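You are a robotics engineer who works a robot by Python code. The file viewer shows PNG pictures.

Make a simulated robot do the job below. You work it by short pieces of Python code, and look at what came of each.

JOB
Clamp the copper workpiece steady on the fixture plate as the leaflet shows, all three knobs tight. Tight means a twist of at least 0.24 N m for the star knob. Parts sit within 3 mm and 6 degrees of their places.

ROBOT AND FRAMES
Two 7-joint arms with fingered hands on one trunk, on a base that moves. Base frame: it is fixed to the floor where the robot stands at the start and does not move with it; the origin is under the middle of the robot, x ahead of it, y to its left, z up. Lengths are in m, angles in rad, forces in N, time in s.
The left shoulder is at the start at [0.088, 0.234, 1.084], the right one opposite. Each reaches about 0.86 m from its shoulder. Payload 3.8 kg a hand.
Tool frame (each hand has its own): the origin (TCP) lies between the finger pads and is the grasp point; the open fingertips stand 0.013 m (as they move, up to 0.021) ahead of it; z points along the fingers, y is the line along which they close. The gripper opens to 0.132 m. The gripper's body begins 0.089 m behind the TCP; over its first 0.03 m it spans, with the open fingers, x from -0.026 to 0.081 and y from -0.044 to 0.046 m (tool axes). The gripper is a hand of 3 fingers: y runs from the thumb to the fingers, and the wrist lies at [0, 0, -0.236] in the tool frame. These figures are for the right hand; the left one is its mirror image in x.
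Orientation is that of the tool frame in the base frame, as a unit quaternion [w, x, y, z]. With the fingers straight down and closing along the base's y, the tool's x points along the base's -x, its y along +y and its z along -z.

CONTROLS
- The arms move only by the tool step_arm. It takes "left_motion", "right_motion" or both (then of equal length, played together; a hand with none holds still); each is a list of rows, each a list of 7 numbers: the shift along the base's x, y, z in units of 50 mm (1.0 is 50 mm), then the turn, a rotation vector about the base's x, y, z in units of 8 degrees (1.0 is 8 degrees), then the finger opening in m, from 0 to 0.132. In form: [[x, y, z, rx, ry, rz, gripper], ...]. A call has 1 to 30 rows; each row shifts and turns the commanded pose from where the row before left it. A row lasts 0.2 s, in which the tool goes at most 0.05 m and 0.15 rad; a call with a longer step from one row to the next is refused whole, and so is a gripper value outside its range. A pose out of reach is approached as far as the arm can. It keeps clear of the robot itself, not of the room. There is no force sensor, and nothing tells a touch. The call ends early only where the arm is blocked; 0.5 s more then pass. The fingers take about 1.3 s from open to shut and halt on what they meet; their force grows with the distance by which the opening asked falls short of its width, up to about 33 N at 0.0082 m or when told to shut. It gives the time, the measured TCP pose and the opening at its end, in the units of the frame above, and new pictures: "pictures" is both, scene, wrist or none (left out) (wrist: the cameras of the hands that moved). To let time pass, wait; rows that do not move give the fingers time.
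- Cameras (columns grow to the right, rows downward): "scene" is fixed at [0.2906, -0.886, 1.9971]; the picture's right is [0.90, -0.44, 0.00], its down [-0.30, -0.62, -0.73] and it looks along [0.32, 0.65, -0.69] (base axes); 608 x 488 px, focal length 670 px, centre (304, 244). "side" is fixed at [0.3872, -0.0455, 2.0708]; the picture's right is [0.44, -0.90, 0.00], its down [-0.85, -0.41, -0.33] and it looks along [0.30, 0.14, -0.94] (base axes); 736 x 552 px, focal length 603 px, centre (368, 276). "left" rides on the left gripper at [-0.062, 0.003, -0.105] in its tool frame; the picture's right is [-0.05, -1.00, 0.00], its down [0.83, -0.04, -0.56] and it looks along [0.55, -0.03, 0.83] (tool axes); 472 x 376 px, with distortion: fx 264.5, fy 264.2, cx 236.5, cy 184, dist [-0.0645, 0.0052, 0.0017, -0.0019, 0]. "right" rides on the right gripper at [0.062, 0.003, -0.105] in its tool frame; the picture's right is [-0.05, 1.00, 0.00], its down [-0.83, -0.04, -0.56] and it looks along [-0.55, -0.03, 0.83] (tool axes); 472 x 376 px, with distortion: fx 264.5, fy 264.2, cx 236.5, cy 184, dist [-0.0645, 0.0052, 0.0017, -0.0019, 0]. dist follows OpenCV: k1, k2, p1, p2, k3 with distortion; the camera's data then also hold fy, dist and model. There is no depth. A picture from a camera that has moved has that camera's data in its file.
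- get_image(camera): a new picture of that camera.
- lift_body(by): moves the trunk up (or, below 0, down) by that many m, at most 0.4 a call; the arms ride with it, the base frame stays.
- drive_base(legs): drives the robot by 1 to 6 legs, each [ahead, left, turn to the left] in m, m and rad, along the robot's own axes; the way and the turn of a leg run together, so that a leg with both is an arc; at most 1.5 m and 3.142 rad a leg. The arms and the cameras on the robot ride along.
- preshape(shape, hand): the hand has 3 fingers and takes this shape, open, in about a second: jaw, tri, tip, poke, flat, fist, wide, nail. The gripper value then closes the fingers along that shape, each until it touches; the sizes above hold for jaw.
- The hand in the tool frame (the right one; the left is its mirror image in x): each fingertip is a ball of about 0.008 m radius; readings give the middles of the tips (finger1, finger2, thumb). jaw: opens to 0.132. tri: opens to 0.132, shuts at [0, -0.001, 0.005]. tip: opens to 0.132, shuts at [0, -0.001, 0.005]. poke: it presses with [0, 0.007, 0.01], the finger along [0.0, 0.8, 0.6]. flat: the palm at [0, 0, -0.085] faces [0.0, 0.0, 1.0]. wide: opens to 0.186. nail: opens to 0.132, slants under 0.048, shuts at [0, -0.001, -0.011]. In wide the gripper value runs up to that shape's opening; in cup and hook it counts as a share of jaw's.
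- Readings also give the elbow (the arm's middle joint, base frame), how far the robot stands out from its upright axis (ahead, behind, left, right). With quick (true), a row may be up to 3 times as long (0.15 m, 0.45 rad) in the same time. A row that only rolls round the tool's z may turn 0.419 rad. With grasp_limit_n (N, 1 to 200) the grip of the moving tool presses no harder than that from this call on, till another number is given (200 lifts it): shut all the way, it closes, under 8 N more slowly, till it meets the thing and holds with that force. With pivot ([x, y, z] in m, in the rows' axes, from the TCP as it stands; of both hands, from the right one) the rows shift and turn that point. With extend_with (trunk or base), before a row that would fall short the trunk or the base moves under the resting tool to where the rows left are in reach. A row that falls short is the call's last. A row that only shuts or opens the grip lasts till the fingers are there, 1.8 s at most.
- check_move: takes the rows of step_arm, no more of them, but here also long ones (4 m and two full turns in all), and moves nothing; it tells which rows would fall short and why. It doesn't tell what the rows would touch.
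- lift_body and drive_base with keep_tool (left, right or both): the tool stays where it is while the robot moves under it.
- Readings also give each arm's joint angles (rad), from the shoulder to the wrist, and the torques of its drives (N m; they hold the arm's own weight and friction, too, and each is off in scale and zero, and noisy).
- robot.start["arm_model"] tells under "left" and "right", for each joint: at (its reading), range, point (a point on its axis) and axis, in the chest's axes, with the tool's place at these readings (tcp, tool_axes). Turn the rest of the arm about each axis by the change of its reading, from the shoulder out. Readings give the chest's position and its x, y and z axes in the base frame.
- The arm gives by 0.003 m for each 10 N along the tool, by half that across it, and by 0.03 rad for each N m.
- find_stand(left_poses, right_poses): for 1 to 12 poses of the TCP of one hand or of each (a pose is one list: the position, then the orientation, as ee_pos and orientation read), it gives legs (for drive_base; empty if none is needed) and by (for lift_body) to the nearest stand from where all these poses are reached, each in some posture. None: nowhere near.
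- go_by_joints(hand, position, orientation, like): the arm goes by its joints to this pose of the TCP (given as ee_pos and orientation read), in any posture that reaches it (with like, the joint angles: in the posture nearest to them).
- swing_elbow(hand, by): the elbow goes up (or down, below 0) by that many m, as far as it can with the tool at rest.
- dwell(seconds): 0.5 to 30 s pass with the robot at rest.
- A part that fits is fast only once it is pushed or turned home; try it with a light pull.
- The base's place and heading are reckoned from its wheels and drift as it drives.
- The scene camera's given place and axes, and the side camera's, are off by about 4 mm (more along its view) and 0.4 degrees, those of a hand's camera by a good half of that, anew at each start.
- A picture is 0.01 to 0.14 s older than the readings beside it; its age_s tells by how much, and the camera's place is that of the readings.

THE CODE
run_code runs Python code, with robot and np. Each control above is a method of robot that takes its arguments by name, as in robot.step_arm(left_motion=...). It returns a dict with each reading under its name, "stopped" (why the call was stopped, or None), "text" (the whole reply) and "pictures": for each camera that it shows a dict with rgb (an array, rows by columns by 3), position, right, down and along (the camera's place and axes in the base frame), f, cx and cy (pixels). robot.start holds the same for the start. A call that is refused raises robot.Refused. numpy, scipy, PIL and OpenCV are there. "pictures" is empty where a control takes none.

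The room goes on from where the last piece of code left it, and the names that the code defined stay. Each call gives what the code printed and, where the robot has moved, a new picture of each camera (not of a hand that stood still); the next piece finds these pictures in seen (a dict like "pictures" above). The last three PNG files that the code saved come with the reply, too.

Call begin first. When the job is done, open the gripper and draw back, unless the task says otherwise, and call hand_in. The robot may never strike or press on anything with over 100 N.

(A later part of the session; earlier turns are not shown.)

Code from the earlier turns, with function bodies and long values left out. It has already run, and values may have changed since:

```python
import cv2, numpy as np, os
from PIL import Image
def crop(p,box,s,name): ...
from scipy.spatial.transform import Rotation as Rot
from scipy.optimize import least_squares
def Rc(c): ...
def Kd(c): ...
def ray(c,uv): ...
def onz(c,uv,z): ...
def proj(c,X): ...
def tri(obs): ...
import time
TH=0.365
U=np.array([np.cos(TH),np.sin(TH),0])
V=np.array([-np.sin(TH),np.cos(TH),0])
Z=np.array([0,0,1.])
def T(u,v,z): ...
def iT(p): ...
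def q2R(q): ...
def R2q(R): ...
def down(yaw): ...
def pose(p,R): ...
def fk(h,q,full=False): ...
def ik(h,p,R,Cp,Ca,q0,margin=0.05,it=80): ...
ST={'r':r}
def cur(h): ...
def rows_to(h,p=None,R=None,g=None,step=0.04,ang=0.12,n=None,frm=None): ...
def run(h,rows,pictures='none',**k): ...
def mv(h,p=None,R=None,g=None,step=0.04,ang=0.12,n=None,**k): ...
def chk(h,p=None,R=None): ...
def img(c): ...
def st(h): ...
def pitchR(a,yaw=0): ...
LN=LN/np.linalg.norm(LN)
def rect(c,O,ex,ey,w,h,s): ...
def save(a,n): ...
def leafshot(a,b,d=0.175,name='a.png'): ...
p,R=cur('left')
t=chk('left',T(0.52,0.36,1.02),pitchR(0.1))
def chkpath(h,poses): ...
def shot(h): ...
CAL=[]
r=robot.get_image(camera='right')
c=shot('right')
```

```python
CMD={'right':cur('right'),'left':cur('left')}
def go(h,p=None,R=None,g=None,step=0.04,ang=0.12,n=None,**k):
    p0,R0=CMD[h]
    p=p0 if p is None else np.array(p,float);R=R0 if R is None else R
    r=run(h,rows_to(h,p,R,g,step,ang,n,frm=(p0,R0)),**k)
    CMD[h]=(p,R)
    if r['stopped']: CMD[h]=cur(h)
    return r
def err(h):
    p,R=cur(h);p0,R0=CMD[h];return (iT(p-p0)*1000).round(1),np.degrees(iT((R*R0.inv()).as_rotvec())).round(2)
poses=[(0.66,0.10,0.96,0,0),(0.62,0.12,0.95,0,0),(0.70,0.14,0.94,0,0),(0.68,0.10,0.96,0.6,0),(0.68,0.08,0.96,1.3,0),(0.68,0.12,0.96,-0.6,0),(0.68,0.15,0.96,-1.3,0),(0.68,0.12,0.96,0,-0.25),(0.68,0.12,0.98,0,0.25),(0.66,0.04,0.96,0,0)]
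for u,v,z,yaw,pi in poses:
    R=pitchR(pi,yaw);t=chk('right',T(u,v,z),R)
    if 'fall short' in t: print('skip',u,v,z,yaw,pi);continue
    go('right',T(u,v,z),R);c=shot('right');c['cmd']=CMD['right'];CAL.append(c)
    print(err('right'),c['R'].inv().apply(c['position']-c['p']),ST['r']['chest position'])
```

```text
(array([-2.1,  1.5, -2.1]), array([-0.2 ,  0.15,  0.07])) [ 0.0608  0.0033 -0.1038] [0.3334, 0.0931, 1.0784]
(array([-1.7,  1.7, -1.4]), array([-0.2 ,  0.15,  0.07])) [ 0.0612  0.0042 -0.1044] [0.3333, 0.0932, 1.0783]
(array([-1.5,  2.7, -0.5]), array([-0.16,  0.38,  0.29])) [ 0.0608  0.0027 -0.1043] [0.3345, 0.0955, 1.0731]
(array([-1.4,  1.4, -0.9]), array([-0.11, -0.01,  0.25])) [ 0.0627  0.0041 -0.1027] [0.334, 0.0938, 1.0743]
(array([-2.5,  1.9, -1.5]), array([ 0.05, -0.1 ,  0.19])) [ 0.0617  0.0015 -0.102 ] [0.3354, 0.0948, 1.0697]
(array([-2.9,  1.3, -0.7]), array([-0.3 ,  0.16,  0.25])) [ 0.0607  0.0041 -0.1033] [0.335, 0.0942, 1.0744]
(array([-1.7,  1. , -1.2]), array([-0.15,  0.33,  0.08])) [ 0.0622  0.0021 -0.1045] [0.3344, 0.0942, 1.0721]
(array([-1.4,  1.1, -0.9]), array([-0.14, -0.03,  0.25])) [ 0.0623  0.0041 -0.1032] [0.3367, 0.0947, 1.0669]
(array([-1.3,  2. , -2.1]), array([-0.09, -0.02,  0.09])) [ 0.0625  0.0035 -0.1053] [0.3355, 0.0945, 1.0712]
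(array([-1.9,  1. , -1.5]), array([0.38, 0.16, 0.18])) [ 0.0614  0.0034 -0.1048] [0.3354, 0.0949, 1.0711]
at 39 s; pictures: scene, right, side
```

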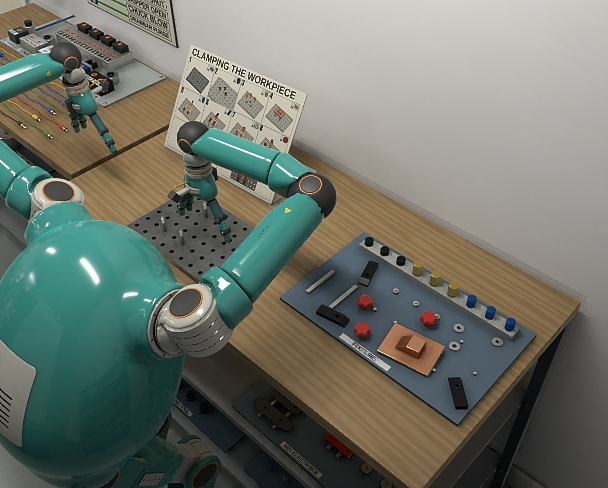

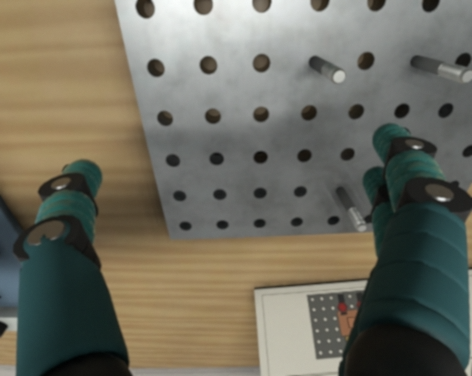

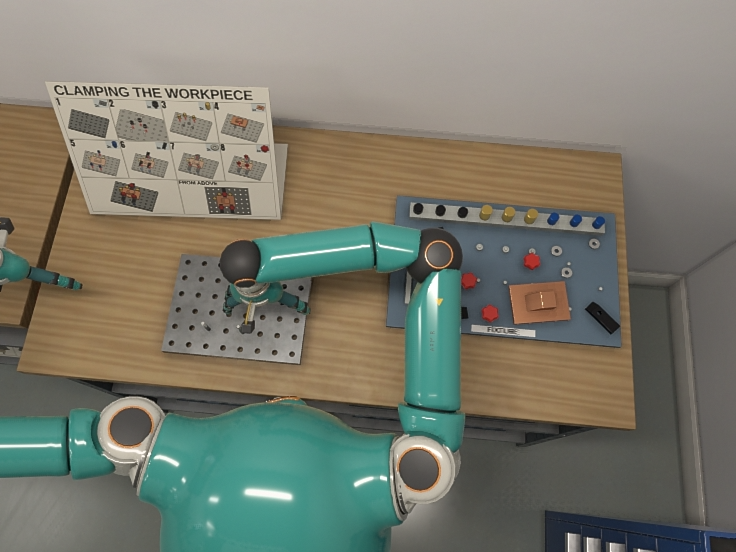

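```python
from scipy.ndimage import map_coordinates, gaussian_filter
PL={'O':T(0.768,0.245,0.862),'yaw':TH,'pitch':0.036}
def hole(cc,rr,z=0,PLx=None):
    p=PLx or PL;a=p['yaw'];eu=np.array([np.cos(a),np.sin(a),0]);ev=np.array([-np.sin(a),np.cos(a),0])
    return p['O']-eu*(rr-1)*p['pitch']-ev*(cc-1)*p['pitch']+z*Z
def top(c,O,w=0.2,h=0.2,s=5000): return rect(c,np.array(O),-V,-U,w,h,s)
def fingermask(c):
    a=c['rgb'].astype(int);m=((a[...,1]-a[...,0])>18)
    return cv2.dilate(cv2.morphologyEx(m.astype('u1'),cv2.MORPH_OPEN,np.ones((3,3))),np.ones((9,9)))>0
def fitcirc(c,X,r0,sign=1,rng=0.003,chan=None,n=40,ang=None,fixr=False):
    # horizontal circle; sign=+1: brighter outside
    G=c['rgb'].astype(float);G=G[...,2] if chan is None else (G@np.array(chan) if not callable(chan) else chan(G))
    G=gaussian_filter(G,0.5);X=np.array(X,float);r=r0
    th=np.linspace(0,2*np.pi,n,endpoint=False) if ang is None else np.linspace(ang[0],ang[1],n)
    D=np.c_[np.cos(th),np.sin(th),0*th]
    for it in range(4):
        rr=rng if it<2 else min(rng,0.0015)
        rs=r+np.linspace(-rr,rr,41)
        uv=proj(c,(X+D[:,None,:]*rs[None,:,None]).reshape(-1,3))
        if (uv<1).any() or (uv[:,0]>G.shape[1]-2).any() or (uv[:,1]>G.shape[0]-2).any(): return None
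        val=map_coordinates(G,[uv[:,1],uv[:,0]],order=3,prefilter=True).reshape(n,-1)
        g=sign*np.gradient(val,axis=1);w=np.clip(g-0.6*g.max(1,keepdims=True),0,None)+1e-12
        re=(w*rs).sum(1)/w.sum(1);con=sign*(val[:,-1]-val[:,0])
        if fixr: f=least_squares(lambda x:D[:,:2]@x[:2]+r0-re,[0,0],loss='soft_l1',f_scale=2e-4);x=[*f.x,r0]
        else: f=least_squares(lambda x:D[:,:2]@x[:2]+x[2]-re,[0,0,r],loss='soft_l1',f_scale=2e-4);x=f.x
        X[:2]+=x[:2];r=x[2]
        if r<0.001 or r>0.03: return None
    return X,r,float(np.sqrt(np.mean(f.fun**2))),float(np.percentile(con,10))
STUDS=[(4,2),(3,5),(5,5)]
FILLED=set(STUDS)
c=CAL[0]
a=top(c,hole(4.5,3.5),0.32,0.24,4000)
for cc in range(1,9):
    for rr in range(1,7):
        d=hole(cc,rr)-hole(4.5,3.5);cv2.circle(a,(int(640-d@V*4000),int(480-d@U*4000)),20,(255,0,0),1)
save(a,'a.png')
```

```text
at 39 s; pictures: a.png
```

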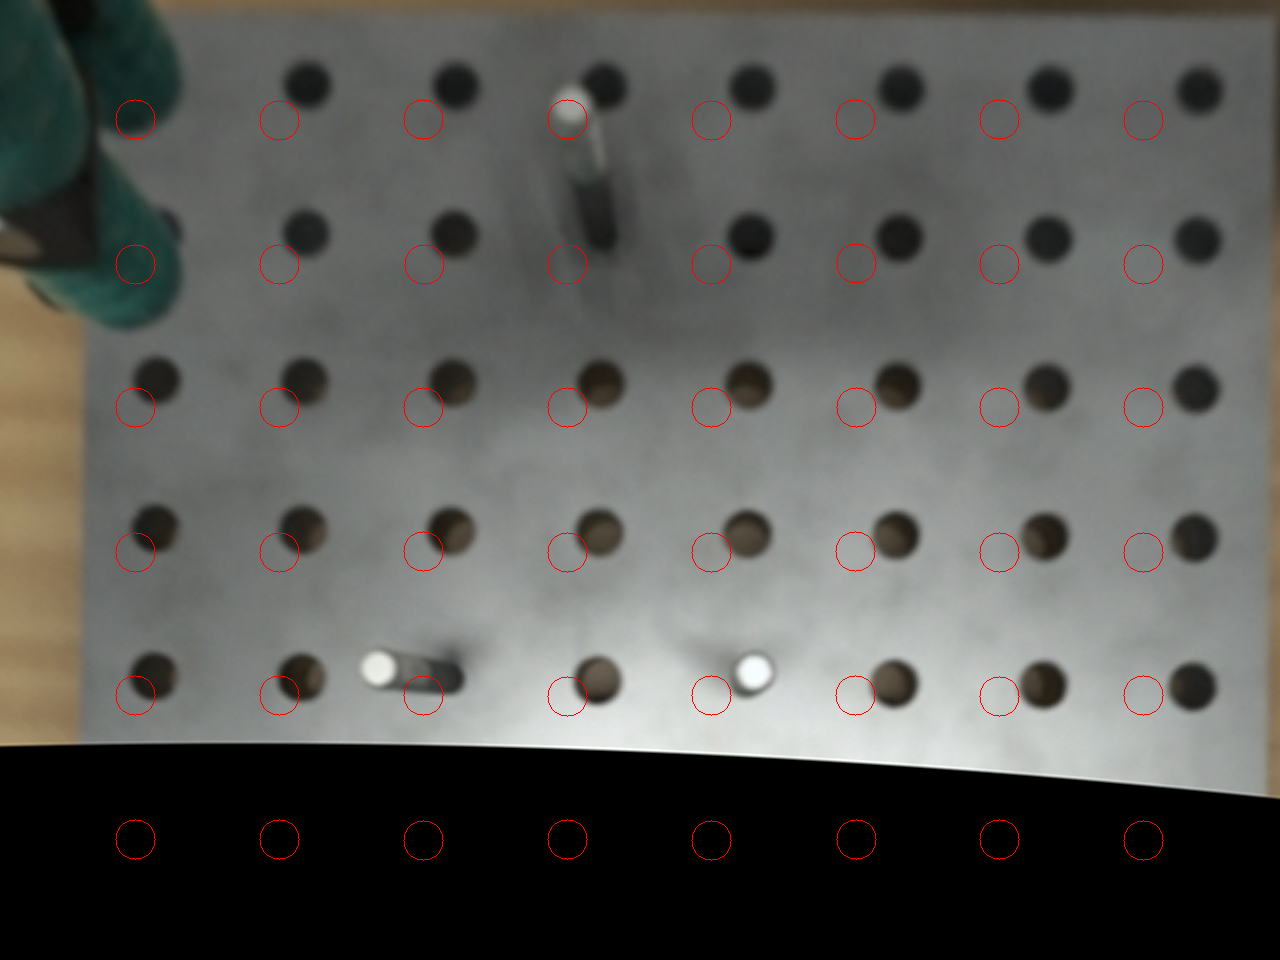

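```python
PL={'O':T(0.7745,0.2355,0.869),'yaw':TH-0.009,'pitch':0.036}
def withpose(c,pos,Rm):
    d=dict(c);d['position']=np.array(pos);d['right'],d['down'],d['along']=Rm;return d
def coarse(c,search=0.012):
    s=2000;O=hole(4.5,3.5);a=top(c,O,0.34,0.27,s).astype('f4')[...,2]
    cm=dict(c);cm['rgb']=np.repeat((~fingermask(c)).astype('u1')[...,None]*255,3,2);ok=cv2.erode((top(cm,O,0.34,0.27,s)[...,0]>128).astype('u1'),np.ones((25,25)))
    la=np.log(a+10);resp=(cv2.GaussianBlur(la,(0,0),12)-cv2.GaussianBlur(la,(0,0),4))*ok
    ids=[(cc,rr) for cc in range(1,9) for rr in range(1,7) if (cc,rr) not in FILLED]
    px=np.array([[340-(hole(*i)-O)@V*s,270-(hole(*i)-O)@U*s] for i in ids]).round().astype(int)
    n=int(search*s);best=max(((np.clip(resp[px[:,1]+dy,px[:,0]+dx],-0.3,0.5).sum(),dx,dy) for dx in range(-n,n+1) for dy in range(-n,n+1)))
    return -V*best[1]/s-U*best[2]/s
def detect(c,sh=0,rng=0.003):
    fm=fingermask(c);out=[]
    for cc in range(1,9):
        for rr in range(1,7):
            if (cc,rr) in FILLED: continue
            X=hole(cc,rr)+sh;uv=proj(c,X)[0]
            if (X-c['position'])@c['along']<0.03 or not(4<uv[0]<467 and 4<uv[1]<371) or fm[int(uv[1]),int(uv[0])]: continue
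            f=fitcirc(c,X,0.0057,rng=rng)
            if f and abs(f[1]-0.0057)<0.0006 and f[2]<0.00025 and f[3]>12: out.append(((cc,rr),proj(c,f[0])[0],f[1]))
    return out
def pnp(c,det):
    X=np.array([hole(*d[0]) for d in det]);uv=np.array([d[1] for d in det]);R0=Rot.from_matrix(Rc(c));p0=np.array(c['position'])
    def mk(x): return withpose(c,p0+x[:3],(R0*Rot.from_rotvec(x[3:])).as_matrix())
    f=least_squares(lambda x:np.r_[(proj(mk(x),X)-uv).ravel(),x[:3]*0.1/0.01,x[3:]*0.1/0.01],np.zeros(6),loss='soft_l1',f_scale=0.2,x_scale=1e-3)
    return mk(f.x),float(np.sqrt(np.mean(f.fun[:-6]**2)))
def locate(c,search=0.012):
    sh=coarse(c,search);d=detect(c,sh);c2,e=pnp(c,d);d=detect(c2,0,0.002);c2,e=pnp(c2,d);c2['det']=d;c2['e']=e;c2['raw']=c
    return c2
t0=time.time()
CL=[locate(c) for c in CAL]
for c in CL: print(len(c['det']),round(c['e'],3),np.mean([d[2] for d in c['det']]).round(5),iT(c['position']-c['raw']['position'])*1000,np.degrees(iT(Rot.from_matrix(Rc(c).T@Rc(c['raw'])).as_rotvec())))
print(time.time()-t0)
```

```text
35 0.078 0.00562 [ 2.6619 -1.2577 -0.0803] [0.3133 0.1286 0.0902]
33 0.061 0.00564 [ 2.1505 -2.7033 -1.1602] [0.3509 0.1566 0.1517]
39 0.059 0.00559 [ 1.0688 -3.014  -2.6458] [0.2737 0.1661 0.0645]
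26 0.056 0.00573 [ 2.9857 -0.9573 -3.4223] [0.3    0.2139 0.1074]
34 0.061 0.00565 [ 3.4329 -5.0094 -0.9604] [0.2008 0.3634 0.1823]
34 0.056 0.0056 [ 4.6024 -7.9585 -1.8608] [-0.0247  0.5723  0.0877]
34 0.061 0.00565 [ 3.7103  0.0105 -1.2913] [ 0.3624 -0.0931  0.1115]
39 0.054 0.00554 [ 7.8419  1.7336 -2.4702] [ 0.1309 -0.3139  0.078 ]
33 0.056 0.00569 [ 4.6681 -2.4665 -0.4879] [0.3712 0.1526 0.0926]
29 0.048 0.00561 [ 2.6537 -2.8997 -2.7552] [0.3366 0.0901 0.2577]
25 0.05 0.00564 [ 2.784  -3.9316 -2.2526] [0.2458 0.1384 0.1436]
22.985652208328247
at 39 s; pictures: none, as the robot has not moved
```

```python
NOM={'right':(np.array([0.062,0.003,-0.105]),np.mean([c['R'].inv().apply(Rc(c)) for c in CAL],0))}
print(np.mean([c['R'].inv().apply(c['position']-c['p']) for c in CAL],0))
def src(c,k):
    c=c['raw']
    if k=='cmd': return c['cmd']
    if k=='meas': return c['p'],c['R']
    if k=='cam':
        R=Rot.from_matrix(Rc(c).T@NOM['right'][1]);return np.array(c['position'])-R.apply(NOM['right'][0]),R
def he(k,fixs=None):
    O=PL['O']
    def res(x):
        out=[]
        for c in CL[1:]:
            p,R=src(c,k);pc=p+R.apply(NOM['right'][0]+x[:3]);Rcam=R*Rot.from_rotvec(x[3:6])*Rot.from_matrix(NOM['right'][1].T)
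            Rp=Rot.from_rotvec(x[9:12]);s=1+x[12] if fixs is None else fixs
            pv=O+x[6:9]+s*Rp.apply(c['position']-O);Rv=Rp*Rot.from_matrix(Rc(c).T)
            out.append(np.r_[iT(pv-pc),0.15*iT((Rv*Rcam.inv()).as_rotvec())])
        return np.array(out)
    f=least_squares(lambda x:np.r_[res(x).ravel(),x*1e-3],np.zeros(13),x_scale=1e-3)
    x=f.x;print(k,'cam',x[:3]*1e3,np.degrees(x[3:6]),'plate',iT(x[6:9])*1e3,np.degrees(iT(x[9:12])),'pitch',36*(1+x[12]));rr=res(x)*1e3;print(rr.std(0))
    return x,rr
for k in('meas','cam','cmd'): x,rr=he(k)
print(rr)
```

```text
[ 0.0617  0.0033 -0.1037]
meas cam [ 2.3153  1.7172 -0.7995] [-0.3484  0.0882  0.2822] plate [-8.5373 -0.4474  8.8412] [-0.0037 -0.0697 -0.4064] pitch 35.09581431676086
[0.5927 0.3025 0.7109 0.2516 0.2113 0.1657]
cam cam [ 2.5239  1.5499 -1.2067] [-0.4363  0.0841  0.1442] plate [-8.6287  0.4663  8.3388] [ 0.1052 -0.0724 -0.2744] pitch 35.09055204866268
[0.482  0.4047 0.6041 0.1357 0.0924 0.109 ]
cmd cam [1.3623 1.6473 0.128 ] [-0.143   0.0659 -0.0305] plate [-7.4703 -3.1263 10.979 ] [-0.0906 -0.1802 -0.2621] pitch 34.76496144301083
[0.5564 0.3577 0.6939 0.4494 0.3197 0.1552]
[[ 0.2437  0.252  -0.0619 -0.3968  0.2163 -0.2009]
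 [ 0.7157  0.5558 -0.1512 -0.3587 -0.2242 -0.1951]
 [ 0.9738  0.6275  0.7245 -0.4926  0.646  -0.0095]
 [-0.7504 -0.0932  0.2758 -0.0797 -0.1628  0.1795]
 [ 0.3366 -0.2487 -1.8573 -0.5213  0.4027  0.2695]
 [-0.7233  0.124   0.4065 -0.5404 -0.2927 -0.0168]
 [-0.1695 -0.4035 -0.0202 -0.1309 -0.1806 -0.1473]
 [-0.389  -0.1353  0.4566 -0.0161 -0.3558 -0.0261]
 [-0.4091 -0.2496 -0.2972  0.3344 -0.2294  0.0533]
 [ 0.1716 -0.4291  0.5244  0.971   0.1476  0.181 ]]
at 39 s; pictures: none, as the robot has not moved
```

```python
x,rr=he('cam',35/36);print(rr.std(0))
x2,_=he('meas',35/36)
HE={'right':(NOM['right'][0]+np.array([0.0024,0.0016,-0.0010]),Rot.from_rotvec(x[3:6])*Rot.from_matrix(NOM['right'][1].T))}
PL={'O':PL['O']+x[6:9],'yaw':PL['yaw']+x[11],'pitch':0.035};print(iT(PL['O']),PL['yaw'])
def toolpose(c):
    h=c['h'];R=Rot.from_matrix(Rc(c).T@NOM[h][1]);p=np.array(c['position'])-R.apply(NOM[h][0])
    return 0.5*(p+c['p']),R
def fixcam(c):
    p,R=toolpose(c);h=c['h'];d=withpose(c,p+R.apply(HE[h][0]),(R*HE[h][1]).as_matrix().T);d['tp']=p;d['tR']=R;return d
def tool_from_cam(c):
    h=c['h'];R=Rot.from_matrix(Rc(c).T)*HE[h][1].inv();return np.array(c['position'])-R.apply(HE[h][0]),R
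def look(h='right'):
    c=shot(h);c['cmd']=CMD[h];return fixcam(c)
TR=[]
for u,v,z in [(0.74,-0.28,0.96),(0.88,-0.29,0.95),(0.88,-0.42,0.95),(0.85,-0.55,0.95),(0.76,-0.6,0.95),(0.76,-0.5,0.96),(0.76,-0.39,0.95)]:
    if len(TR)==0: go('right',T(0.7,-0.1,0.98),down(0))
    t=chk('right',T(u,v,z),down(0))
    if 'fall short' in t: print('skip',u,v,z);continue
    go('right',T(u,v,z),down(0));TR.append(look());print(err('right'))
def mont(cs,s=2,box=(0,0,472,376),cols=2):
    ims=[np.array(Image.fromarray(c['rgb']).crop(box).resize(((box[2]-box[0])*s,(box[3]-box[1])*s),Image.BICUBIC)) for c in cs]
    while len(ims)%cols: ims.append(ims[0]*0)
    return np.vstack([np.hstack(ims[i:i+cols]) for i in range(0,len(ims),cols)])
save(mont(TR[:4]),'a.png');save(mont(TR[4:]),'b.png')
```

```text
cam cam [ 2.291   1.5436 -0.9327] [-0.4367  0.085   0.1434] plate [-8.826   0.1516  8.541 ] [ 0.1056 -0.0712 -0.2737] pitch 36.0
[0.4767 0.4287 0.598  0.1356 0.0927 0.1091]
[0.4767 0.4287 0.598  0.1356 0.0927 0.1091]
meas cam [ 2.0694  1.7102 -0.5105] [-0.3489  0.0893  0.2813] plate [-8.7482 -0.7779  9.0568] [-0.0031 -0.0683 -0.4055] pitch 36.0
[0.5989 0.3379 0.6963 0.2507 0.2111 0.1657]
[0.7657 0.2357 0.8775] 0.3512233903240634
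(array([-2.7,  2.1, -1. ]), array([0.  , 0.  , 0.29]))
(array([-4. ,  1.9, -2.7]), array([-0.03,  0.47,  0.18]))
(array([-2.6,  0.4, -0.2]), array([-0.18,  0.27,  0.07]))
(array([-2.1,  0.2, -1.6]), array([-0.09,  0.13,  0.18]))
(array([-3.6,  2.7, -1.7]), array([-0.23,  0.04,  0.18]))
(array([-2.3,  2.6, -2.2]), array([-0.2 ,  0.15,  0.18]))
(array([-3.1,  1.3, -1.4]), array([-0.2 ,  0.15,  0.18]))
at 49 s; pictures: scene, right, side, a.png, b.png
```

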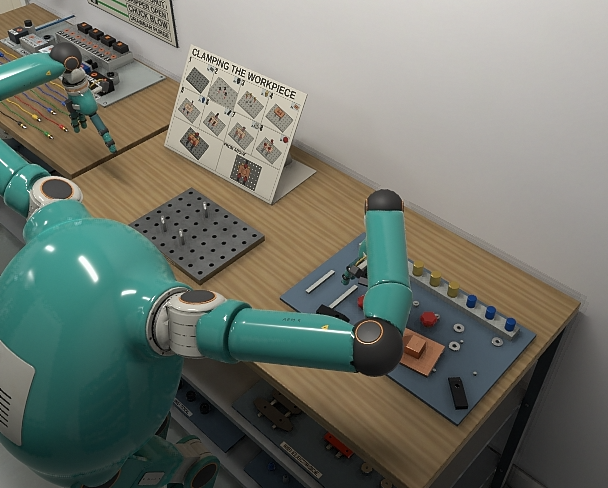

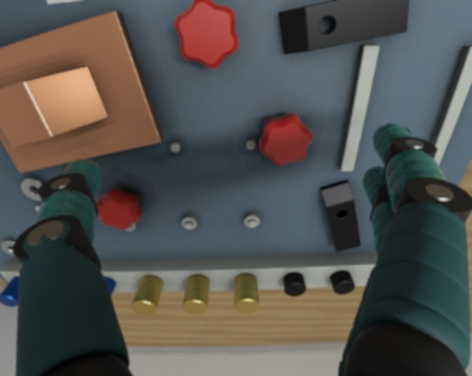

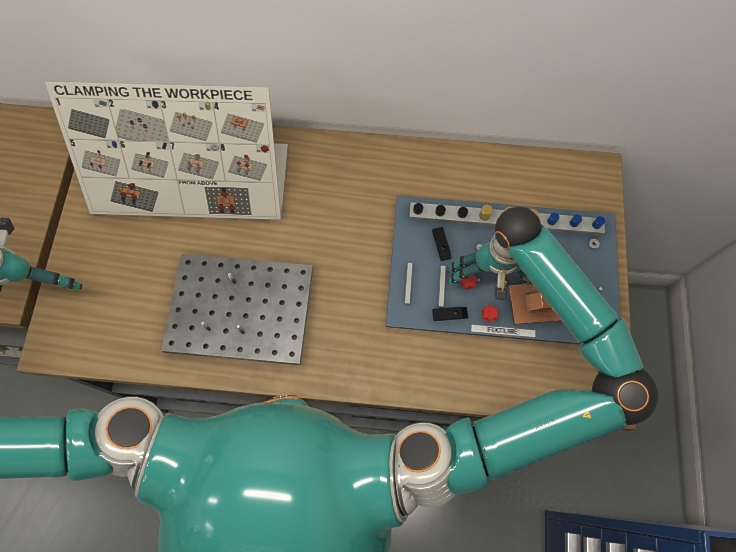

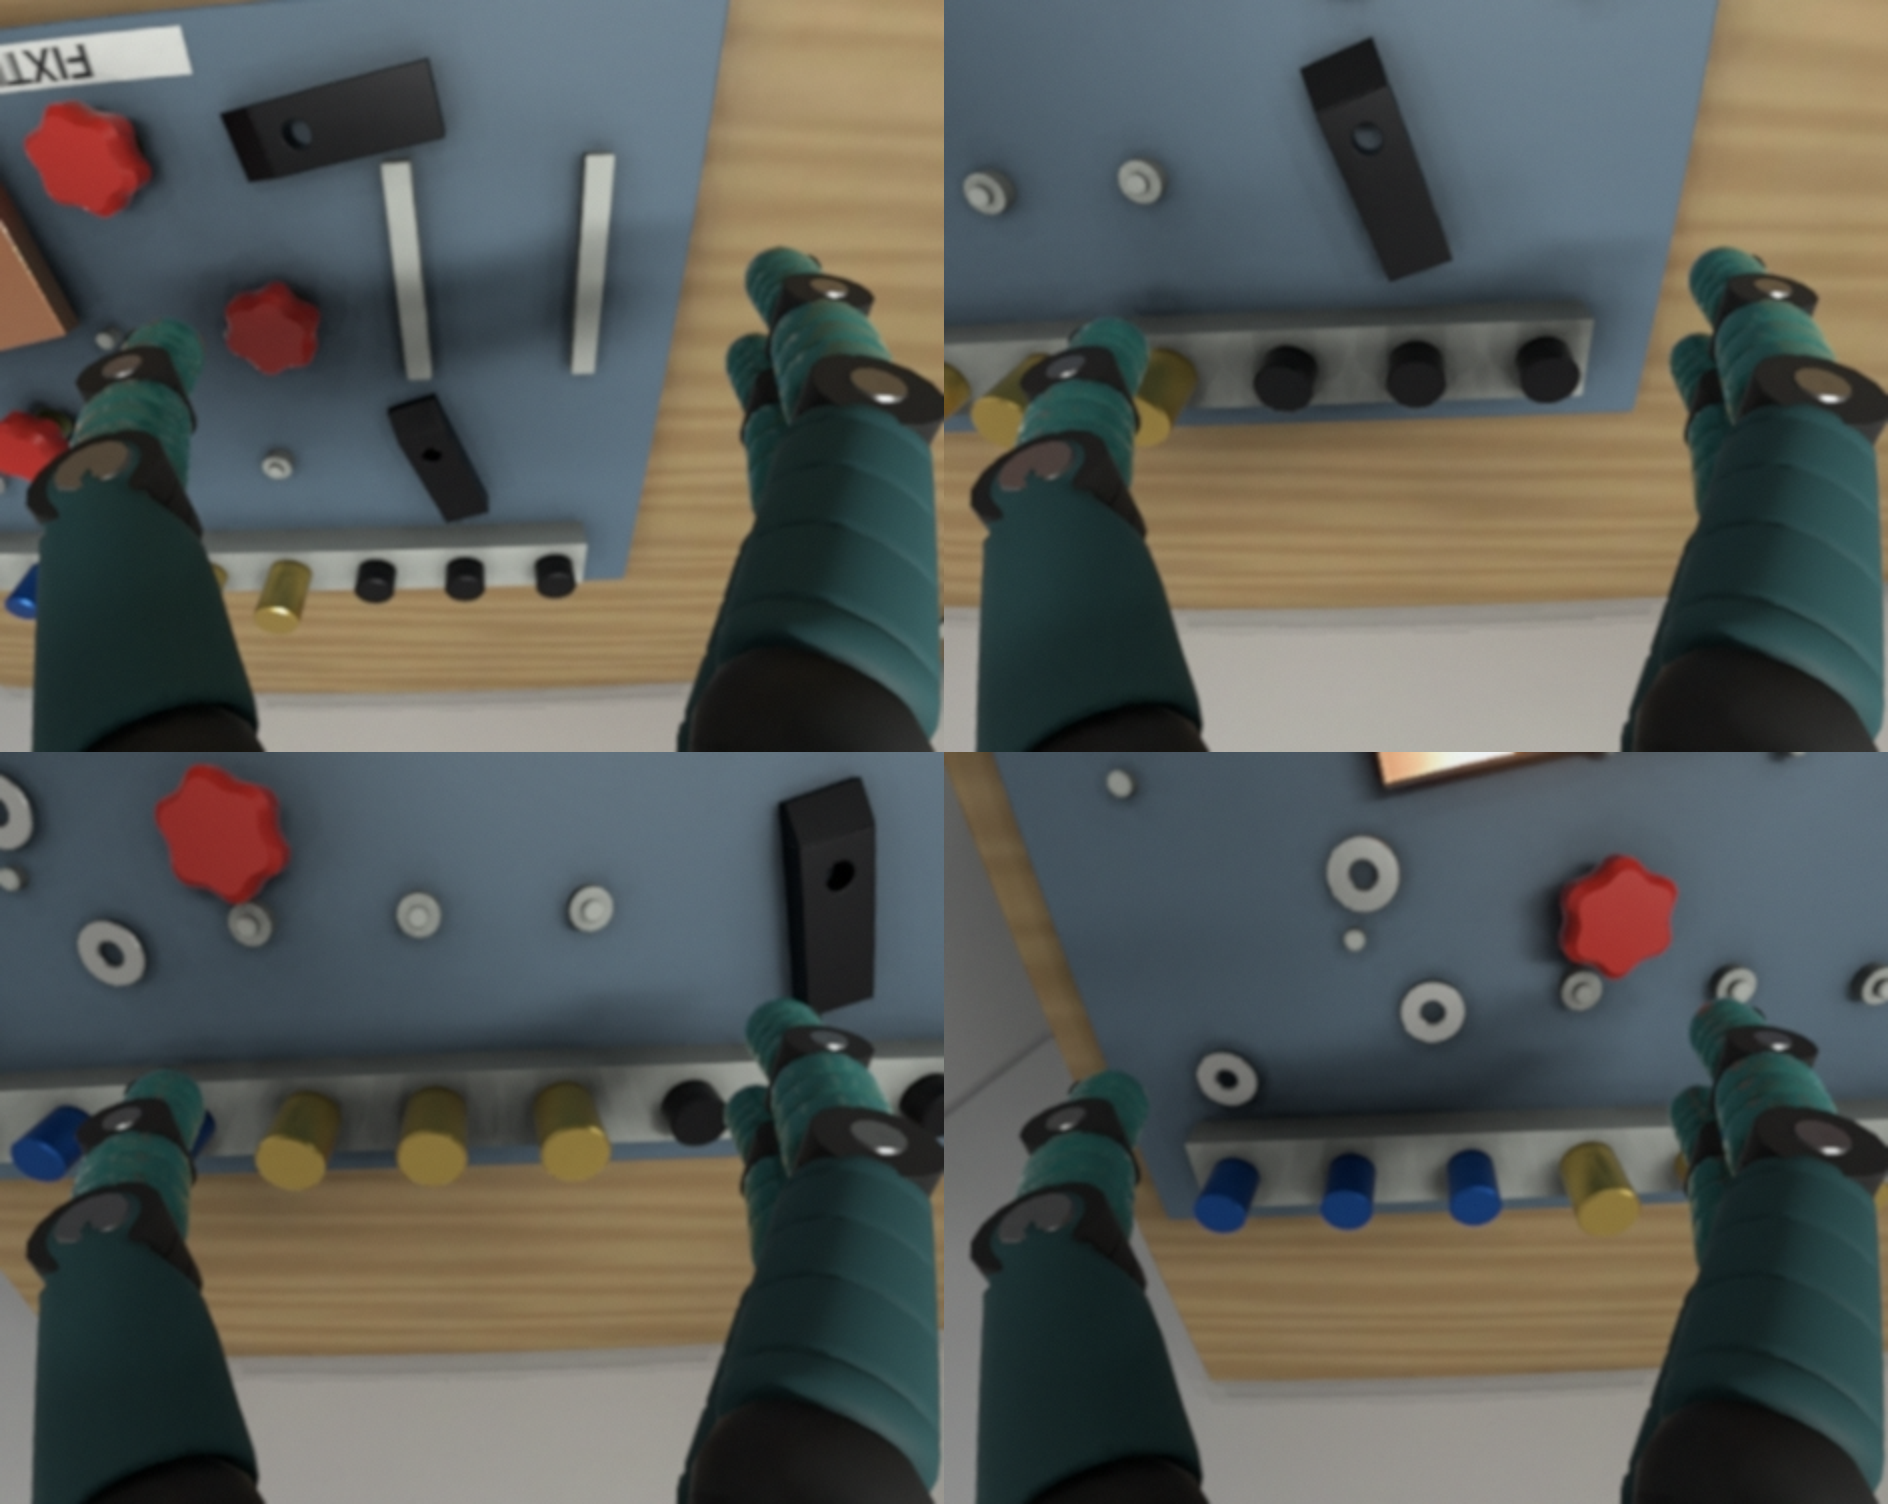

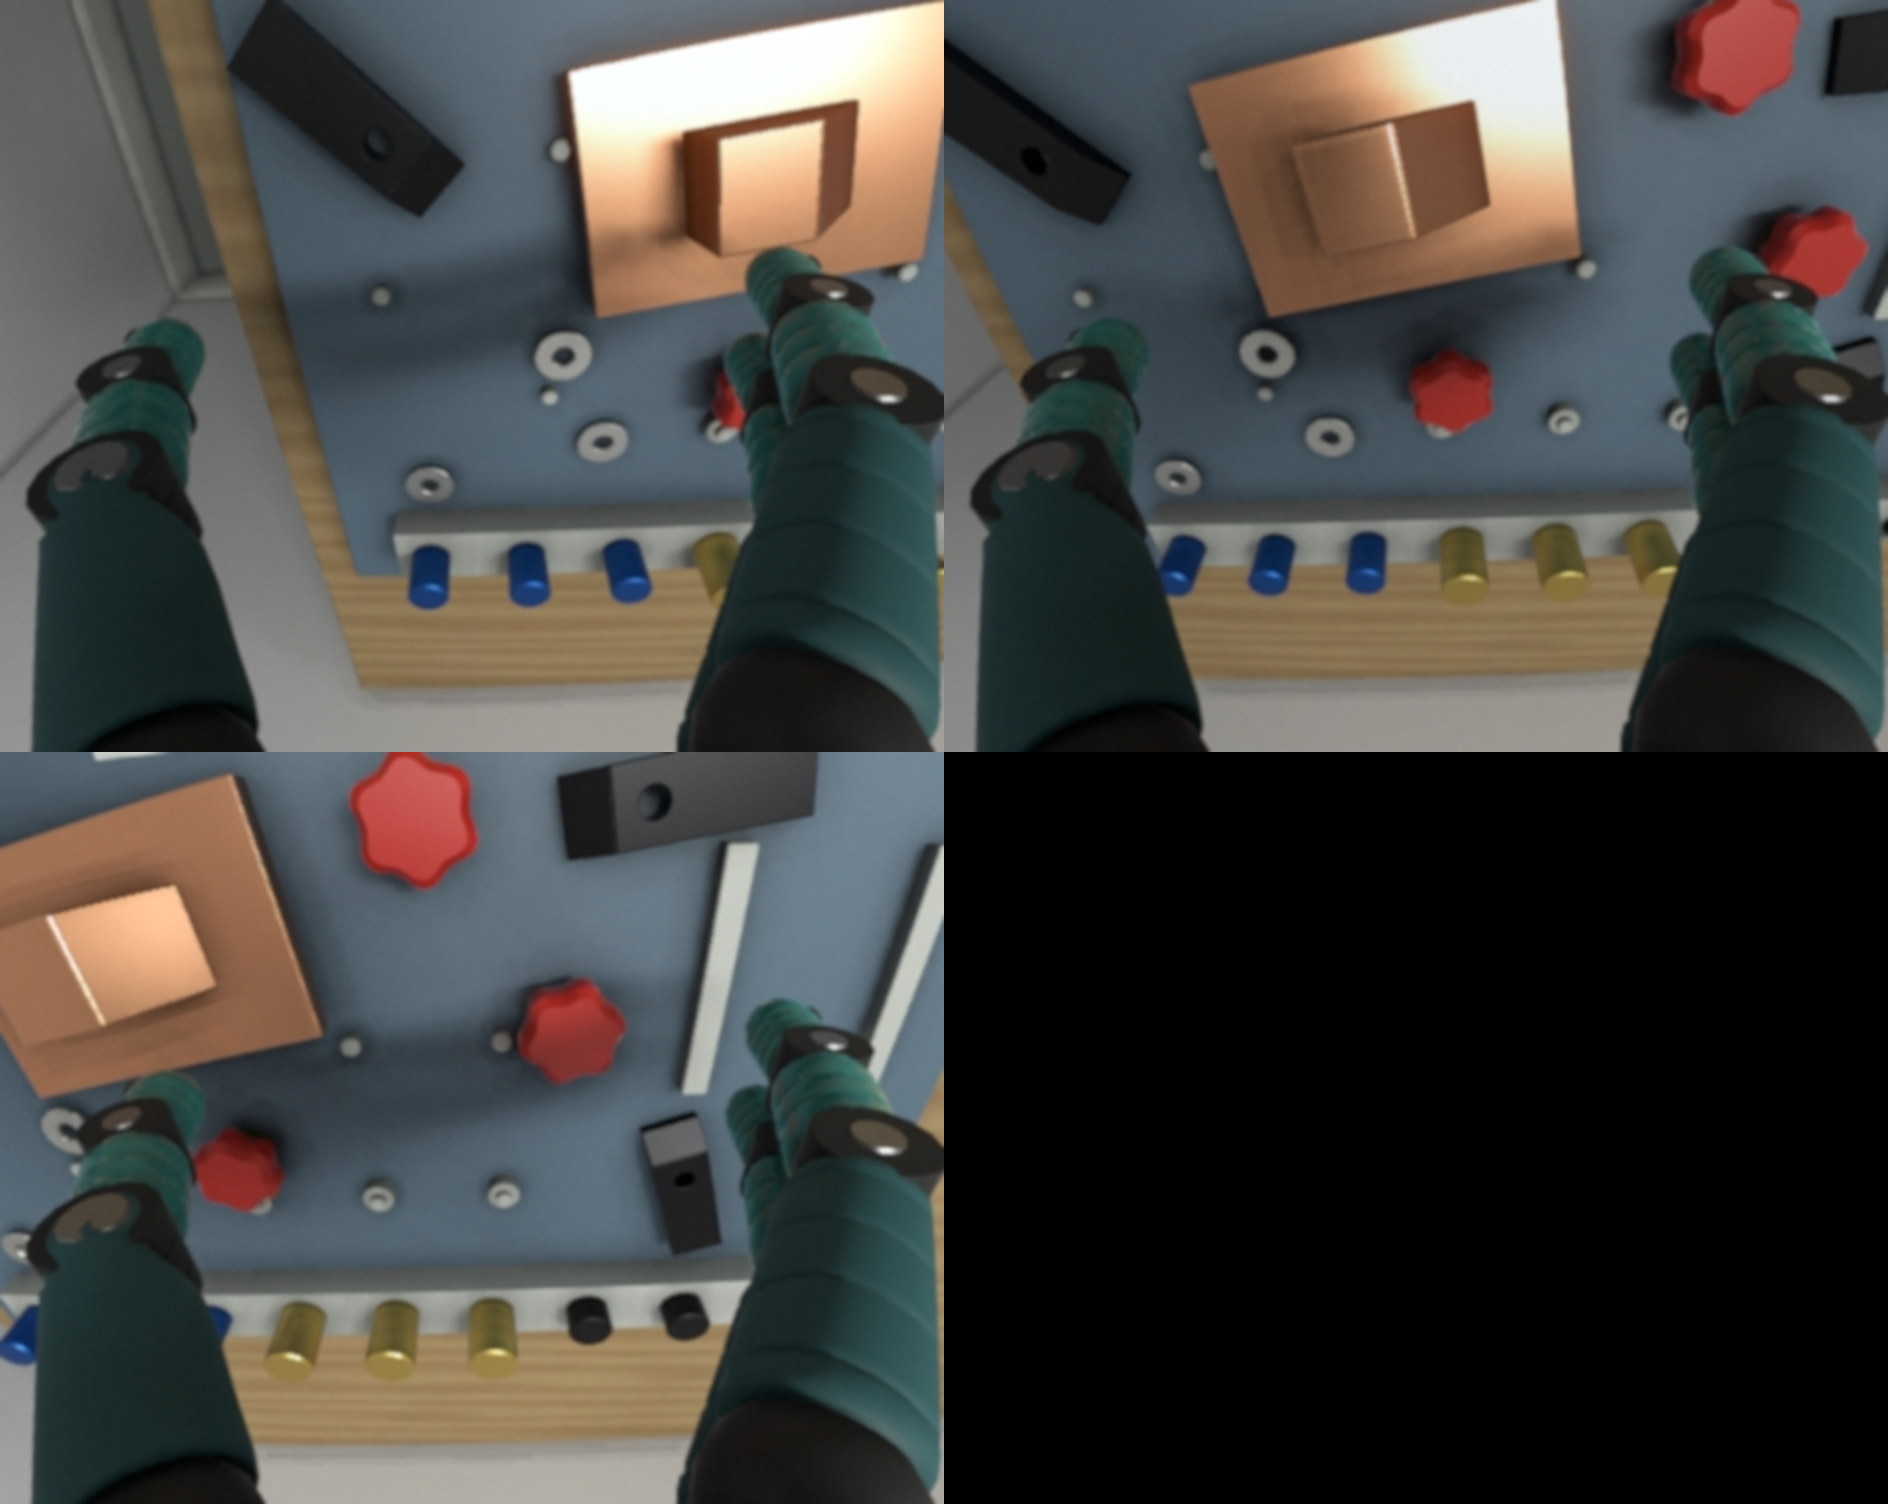

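```python
def tr(*o):
    X,e=tri([(TR[i],((a+.5)/2-.5,(b+.5)/2-.5)) for i,a,b in o]);return iT(X),e
print('rail near-left top',tr((0,587,543),(1,1593-944,319)))
print('tray BL',tr((0,627,578),(1,1635-944,411)))
print('bar top corner',tr((0,381,165),(6,727,843-752)))
print('peg',tr((0,277,467),(1,1136-944,184),(2,594,910-752),(6,505,1195-752)))
print('wp corner',tr((4,597,317),(5,1269-944,318),(6,43,1098-752),(3,1386-944,784-752)))
print('wp corner2',tr((4,923,258),(5,1581-944,256),(6,322,1034-752)))
print('wp corner3',tr((4,569,72),(5,1190-944,87)))
print('wp corner4',tr((5,1555-944,-1),(6,233,775-752)))
print('boss top',tr((4,720,139),(5,1294-944,147)),tr((4,823,121),(5,1391-944,122),(6,48,916-752)),tr((4,721,255),(5,1328-944,256)))
print('boss foot',tr((4,857,101),(5,1473-944,101),(6,176,886-752)),tr((4,852,207),(5,1490-944,205),(6,215,986-752)))
print('washers',tr((3,1363-944,874-752),(4,563,355),(5,1267-944,354)),tr((3,1432-944,1012-752),(4,602,441),(5,1330-944,437),(2,111,953-752)),tr((3,1227-944,1079-752),(4,430,484),(5,1178-944,477)))
print('knobs',tr((0,85,160),(6,413,819-752),(5,1742-944,50)),tr((0,271,331),(6,575,1034-752),(5,1819-944,254)),tr((2,220,834-752),(3,1620-944,918-752),(5,1453-944,394),(6,237,1174-752)))
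print('strap holes',tr((0,297,133),(6,655,802-752)),tr((1,1367-944,137),(2,841,875-752),(6,684,1180-752)),tr((4,376,143),(5,1034-944,160)))
print('pin tops',tr((0,556,582),(1,1550-944,378)),tr((0,465,585),(1,1416-944,381),(6,687,1324-752)),tr((0,277,617),(2,577,1152-752),(6,493,1361-752)),tr((3,1476-944,1203-752),(4,630,589),(5,1366-944,580)))
```

```text
rail near-left top (array([ 0.9036, -0.2245,  0.8871]), [0.0001, 0.0001])
tray BL (array([ 0.96  , -0.1933,  0.8707]), [0.0005, 0.0005])
bar top corner (array([ 0.7124, -0.3055,  0.8763]), [0.0001, 0.0001])
peg (array([ 0.8504, -0.3771,  0.8772]), [0.0005, 0.0007, 0.0013, 0.0001])
wp corner (array([ 0.7841, -0.5524,  0.8874]), [0.0004, 0.0009, 0.0006, 0.0003])
wp corner2 (array([ 0.7648, -0.4383,  0.8884]), [0.0001, 0.0004, 0.0003])
wp corner3 (array([ 0.7054, -0.5644,  0.8809]), [0.0002, 0.0002])
wp corner4 (array([ 0.6871, -0.4513,  0.878 ]), [0.0002, 0.0002])
boss top (array([ 0.7205, -0.5283,  0.9088]), [0.0001, 0.0001]) (array([ 0.7161, -0.5008,  0.9078]), [0.0004, 0.0004, 0.0001]) (array([ 0.7523, -0.5228,  0.911 ]), [0.0, 0.0])
boss foot (array([ 0.7147, -0.4757,  0.8825]), [0.0003, 0.0006, 0.0003]) (array([ 0.7461, -0.4705,  0.8875]), [0.0005, 0.0003, 0.0004])
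washers (array([ 0.8081, -0.5618,  0.8748]), [0.0005, 0.0006, 0.0001]) (array([ 0.856 , -0.5418,  0.8738]), [0.0005, 0.0007, 0.0001, 0.0003]) (array([ 0.8783, -0.6222,  0.8746]), [0.0005, 0.0005, 0.0001])
knobs (array([ 0.7011, -0.3988,  0.8914]), [0.0007, 0.001, 0.0006]) (array([ 0.7665, -0.3529,  0.8922]), [0.0001, 0.0008, 0.0008]) (array([ 0.8218, -0.4847,  0.8905]), [0.0005, 0.0001, 0.0003, 0.0002])
strap holes (array([ 0.7   , -0.3307,  0.8807]), [0.0003, 0.0003]) (array([ 0.841 , -0.3001,  0.8825]), [0.0016, 0.0008, 0.0009]) (array([ 0.7226, -0.6232,  0.8823]), [0.0002, 0.0002])
pin tops (array([ 0.9209, -0.2411,  0.8978]), [0.0002, 0.0002]) (array([ 0.9207, -0.2894,  0.8975]), [0.0002, 0.0008, 0.001]) (array([ 0.9211, -0.3853,  0.9132]), [0.0005, 0.0009, 0.0004]) (array([ 0.9181, -0.529 ,  0.9083]), [0.0005, 0.0003, 0.0005])
at 49 s; pictures: none, as the robot has not moved
```

```python
def smooth(c,s=0.6):
    if '_G' not in c: c['_G']=np.stack([gaussian_filter(c['rgb'][...,i].astype(float),s) for i in range(3)],-1)
    return c['_G']
def samp(c,uv):
    G=smooth(c);sh=uv.shape[:-1];u=uv.reshape(-1,2)
    return cv2.remap(G.astype('f4'),u[None,:,0].astype('f4'),u[None,:,1].astype('f4'),cv2.INTER_CUBIC)[0].reshape(*sh,3).astype(float)
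def basis(ax):
    ax=np.array(ax,float);ax/=np.linalg.norm(ax);e1=np.cross(V,ax);e1/=np.linalg.norm(e1);return e1,np.cross(ax,e1),ax
def cylsil(c,B,h,r,ax=Z,n=24,m=6):
    # silhouette points of a cylinder with bottom centre B, height h
    e1,e2,ax=basis(ax);d=np.array(c['position'])-B;a=np.arctan2(d@e2,d@e1);D=np.hypot(d@e1,d@e2)
    b=np.arccos(min(r/D,0.999)) if D>r else 0.02
    above=d@ax>h/2
    def circ(th,z): return B+np.outer(np.cos(th),e1)*r+np.outer(np.sin(th),e2)*r+np.outer(z+0*th,ax)
    near=circ(np.linspace(a-b,a+b,n),0 if above else h);far=circ(np.linspace(a+b,a-b+2*np.pi,n),h if above else 0)
    zz=np.linspace(0,h,m+2)[1:-1]
    if not above: zz=zz[::-1]
    s1=circ(np.full(m,a+b),zz);s2=circ(np.full(m,a-b),zz[::-1])
    return proj(c,np.vstack([near,s1,far,s2]))
def normals(P):
    t=np.roll(P,-1,0)-np.roll(P,1,0);N=np.c_[t[:,1],-t[:,0]];N/=np.linalg.norm(N,axis=1,keepdims=True)+1e-9
    if ((P-P.mean(0))*N).sum()<0:N=-N
    return N
def edges(c,P,N,rng,feat=None,usemask=True):
    ts=np.linspace(-rng,rng,int(rng*8)+1);uv=P[:,None]+N[:,None]*ts[None,:,None];val=samp(c,uv)
    if feat is None: g=np.linalg.norm(np.gradient(val,ts,axis=1),axis=2)
    else: g=-np.gradient(feat(val),ts,axis=1)
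    k=g.argmax(1);gm=g.max(1);w=np.clip(g-0.6*gm[:,None],0,None)*(np.abs(ts[None]-ts[k][:,None])<2)+1e-12
    t=(w*ts).sum(1)/w.sum(1)
    ok=(k>0)&(k<len(ts)-1)&(gm>3)&(P[:,0]>3)&(P[:,0]<c['rgb'].shape[1]-4)&(P[:,1]>3)&(P[:,1]<c['rgb'].shape[0]-4)
    if usemask:
        if '_fm' not in c:c['_fm']=fingermask(c)
        ok&=~c['_fm'][np.clip(P[:,1].astype(int),0,375),np.clip(P[:,0].astype(int),0,471)]
    return P+N*t[:,None],ok
def fitmodel(cs,model,x0,sig,rngs=(5,3,2,2),feat=None,usemask=True,sel=None):
    # model(c,x)->list of closed contours (pixel points)
    x0=np.array(x0,float);x=x0.copy();sig=np.array(sig,float)
    for rng in rngs:
        data=[]
        for c in cs:
            for j,Pp in enumerate(model(c,x)):
                N=normals(Pp);E,ok=edges(c,Pp,N,rng,feat[j] if isinstance(feat,list) else feat,usemask)
                if sel: ok&=sel(c,j,Pp)
                data.append((E,N,ok))
        def res(y):
            xx=x0+y*sig;Ps=[Pp for c in cs for Pp in model(c,xx)]
            return np.concatenate([((Pp-E)*N).sum(1)[ok] for Pp,(E,N,ok) in zip(Ps,data)]+[y*0.3])
        f=least_squares(res,(x-x0)/sig,loss='cauchy',f_scale=0.4,diff_step=None);x=x0+f.x*sig
    return x,float(np.median(np.abs(f.fun[:-len(x)]))),len(f.fun)-len(x)
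def overlay(c,conts,s=8,pad=25,box=None,gam=0.7):
    A=np.vstack(conts)
    if box is None:
        m=(A.min(0)+A.max(0))/2;hw=int(max(np.ptp(A,axis=0))/2+pad);box=(int(m[0])-hw,int(m[1])-hw,int(m[0])+hw,int(m[1])+hw)
        s=max(1,int(s*64/hw/2))
    im=np.array(Image.fromarray(c['rgb']).crop(box).resize(((box[2]-box[0])*s,(box[3]-box[1])*s),Image.BICUBIC));im=(255*(im/255.)**gam).astype('u1')
    for Pp in conts:
        for q in Pp: cv2.circle(im,(int((q[0]-box[0]+.5)*s),int((q[1]-box[1]+.5)*s)),1,(255,0,255),-1)
    return im
def tile(ims,cols=3,sz=480):
    ims=[cv2.resize(i,(sz,sz),interpolation=cv2.INTER_AREA) for i in ims]
    while len(ims)%cols: ims.append(ims[0]*0)
    return np.vstack([np.hstack(ims[i:i+cols]) for i in range(0,len(ims),cols)])
dark=lambda v:-v.mean(-1)
yel=lambda v:v[...,0]-v[...,2]
blu=lambda v:v[...,2]-v[...,0]
cylm=lambda c,x:[cylsil(c,T(x[0],x[1],x[2]),x[3],x[4])]
ims=[]
for nm,idx,x0,ft in [('k2',[0,1,6],[0.9207,-0.2894,0.887,0.012,0.01],dark),('y1',[0,2,6],[0.921,-0.3853,0.887,0.027,0.0115],None),('b1',[3,4,5],[0.918,-0.529,0.887,0.02,0.009],blu)]:
    cs=[TR[i] for i in idx];x,e,n=fitmodel(cs,cylm,x0,[.005]*5,feat=ft);print(nm,x,e,n)
    ims+=[overlay(c,cylm(c,x),pad=10) for c in cs]
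save(tile(ims),'a.png')
```

```text
k2 [ 0.9184 -0.2892  0.8888  0.0124  0.0104] 0.28920105870009005 174
y1 [ 0.9205 -0.3857  0.8862  0.029   0.0116] 0.17852617194849058 176
numpy/_core/fromnumeric.py:3860: RuntimeWarning: Mean of empty slice.
  return _methods._mean(a, axis=axis, dtype=dtype,
numpy/_core/_methods.py:144: RuntimeWarning: invalid value encountered in scalar divide
  ret = ret.dtype.type(ret / rcount)
b1 [ 0.918 -0.529  0.887  0.02   0.009] nan 0
at 49 s; pictures: a.png
```

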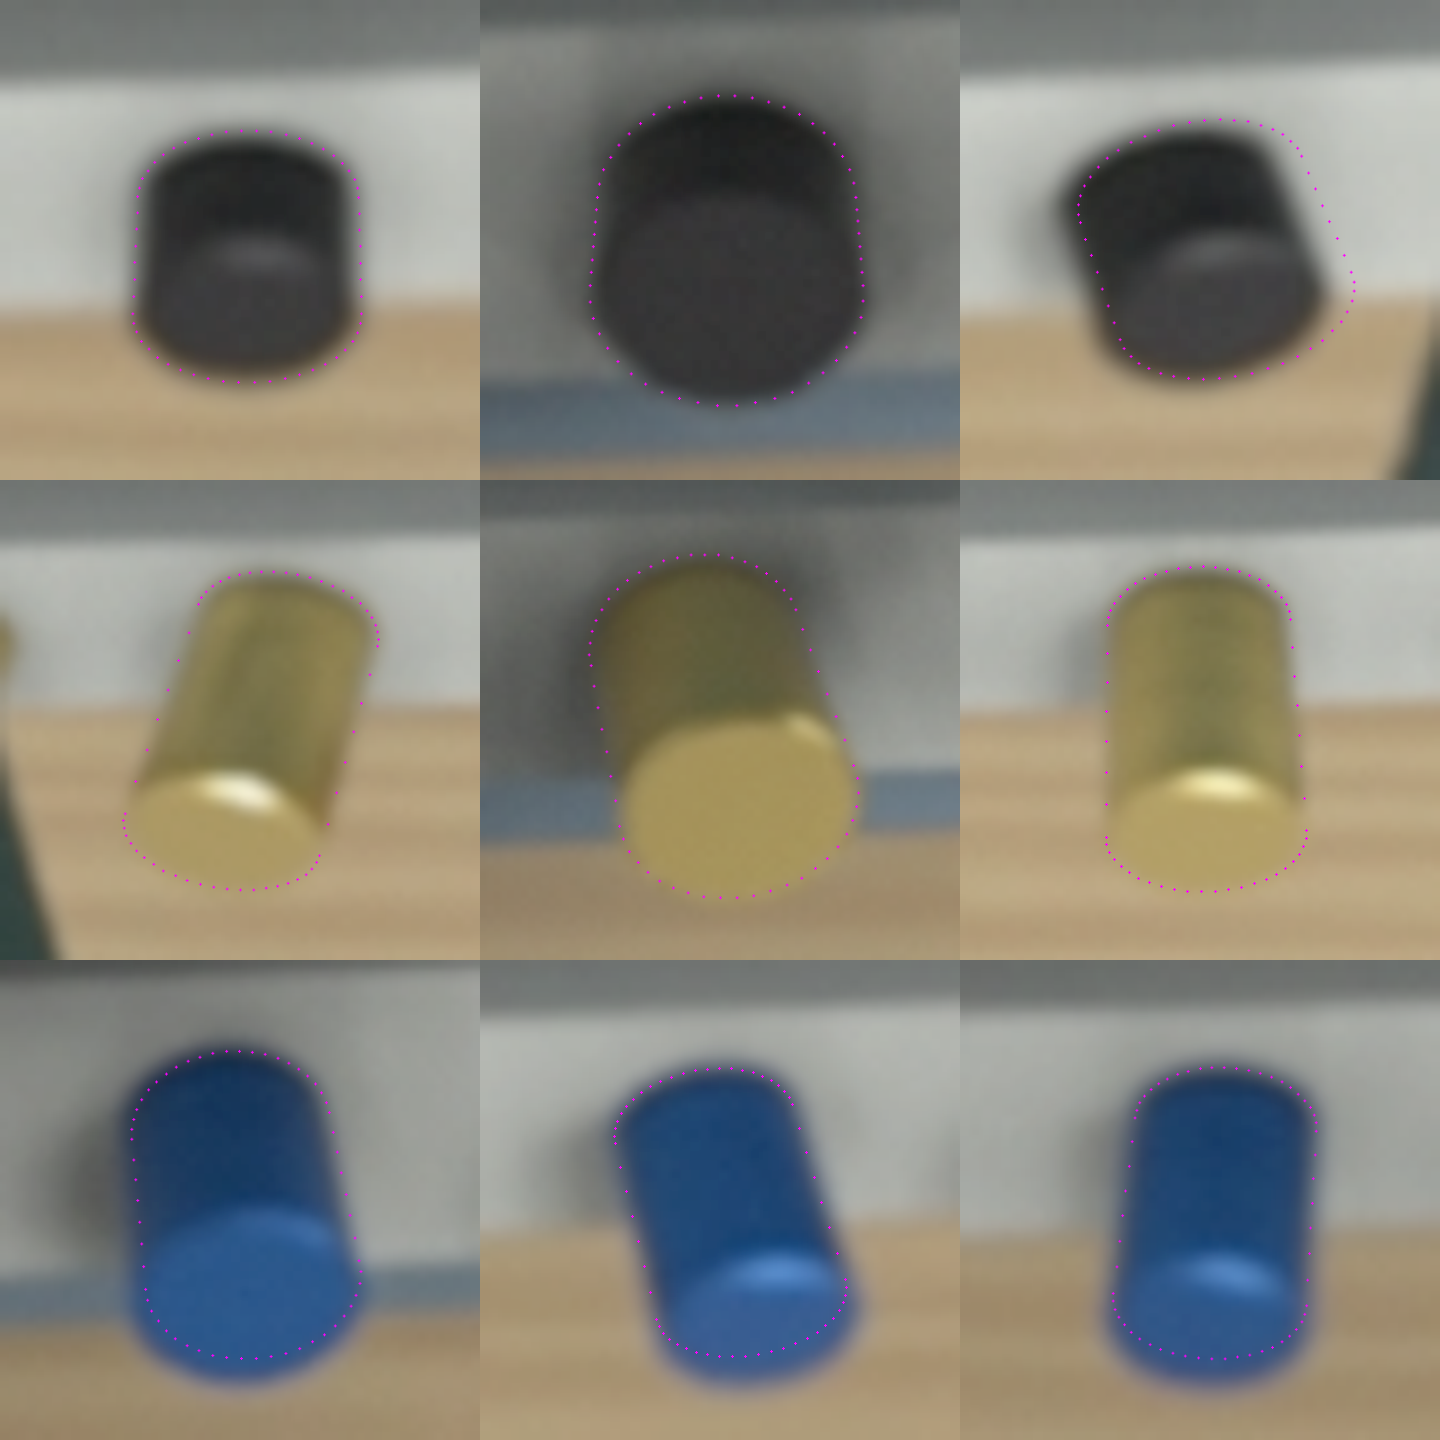

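```python
def fingermask(c):
    a=c['rgb'].astype(int);m=((a[...,1]-a[...,0])>14)&((a[...,2]-a[...,1])<8)&(a[...,1]>1.35*a[...,0])
    return cv2.dilate(cv2.morphologyEx(m.astype('u1'),cv2.MORPH_OPEN,np.ones((3,3))),np.ones((7,7)))>0
for c in TR: c.pop('_fm',None)
cs=[TR[i] for i in (3,4,5)];print(fitmodel(cs,cylm,[0.918,-0.529,0.887,0.022,0.009],[.005]*5,feat=blu))
cl=shot('left');NOM['left']=(np.array([-0.062,0.003,-0.105]),cl['R'].inv().apply(Rc(cl)))
HE['left']=(NOM['left'][0],Rot.from_matrix(NOM['left'][1].T))
def obsR(tilt,yaw=np.pi/2): return Rot.from_euler('z',yaw)*pitchR(-tilt)
for tilt in (0.6,0.8,1.0):
  for yaw in (np.pi/2,2.0):
    R=obsR(tilt,yaw);p=T(0.68,0.42,0.96)-R.apply(NOM['left'][0])
    print(tilt,yaw,iT(p),iT(R.apply([0,0,1])),iT(R.apply(NOM['left'][1][2])),chk('left',p,R).split('\n')[0][:170])
```

```text
(array([ 0.9175, -0.5292,  0.8879,  0.0226,  0.0089]), 0.18257356574263794, 176)
0.6 1.5707963267948966 [0.683  0.3095 0.9083] [-0.     -0.5646 -0.8253] [ 0.0294 -0.9273 -0.3733] every row is in reach
0.6 2.0 [0.7287 0.3208 0.9083] [ 0.235  -0.5134 -0.8253] [ 0.4126 -0.8309 -0.3733] every row is in reach
0.8 1.5707963267948966 [0.683  0.3015 0.9313] [-0.     -0.7174 -0.6967] [ 0.0294 -0.983  -0.1816] every row is in reach
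0.8 2.0 [0.732  0.3135 0.9313] [ 0.2985 -0.6523 -0.6967] [ 0.4358 -0.8816 -0.1816] every row is in reach
1.0 1.5707963267948966 [0.683  0.2981 0.9554] [-0.     -0.8415 -0.5403] [ 0.0294 -0.9994  0.0173] every row is in reach
1.0 2.0 [0.7334 0.3104 0.9554] [ 0.3502 -0.7651 -0.5403] [ 0.4427 -0.8966  0.0173] every row is in reach
at 49 s; pictures: scene, side
```

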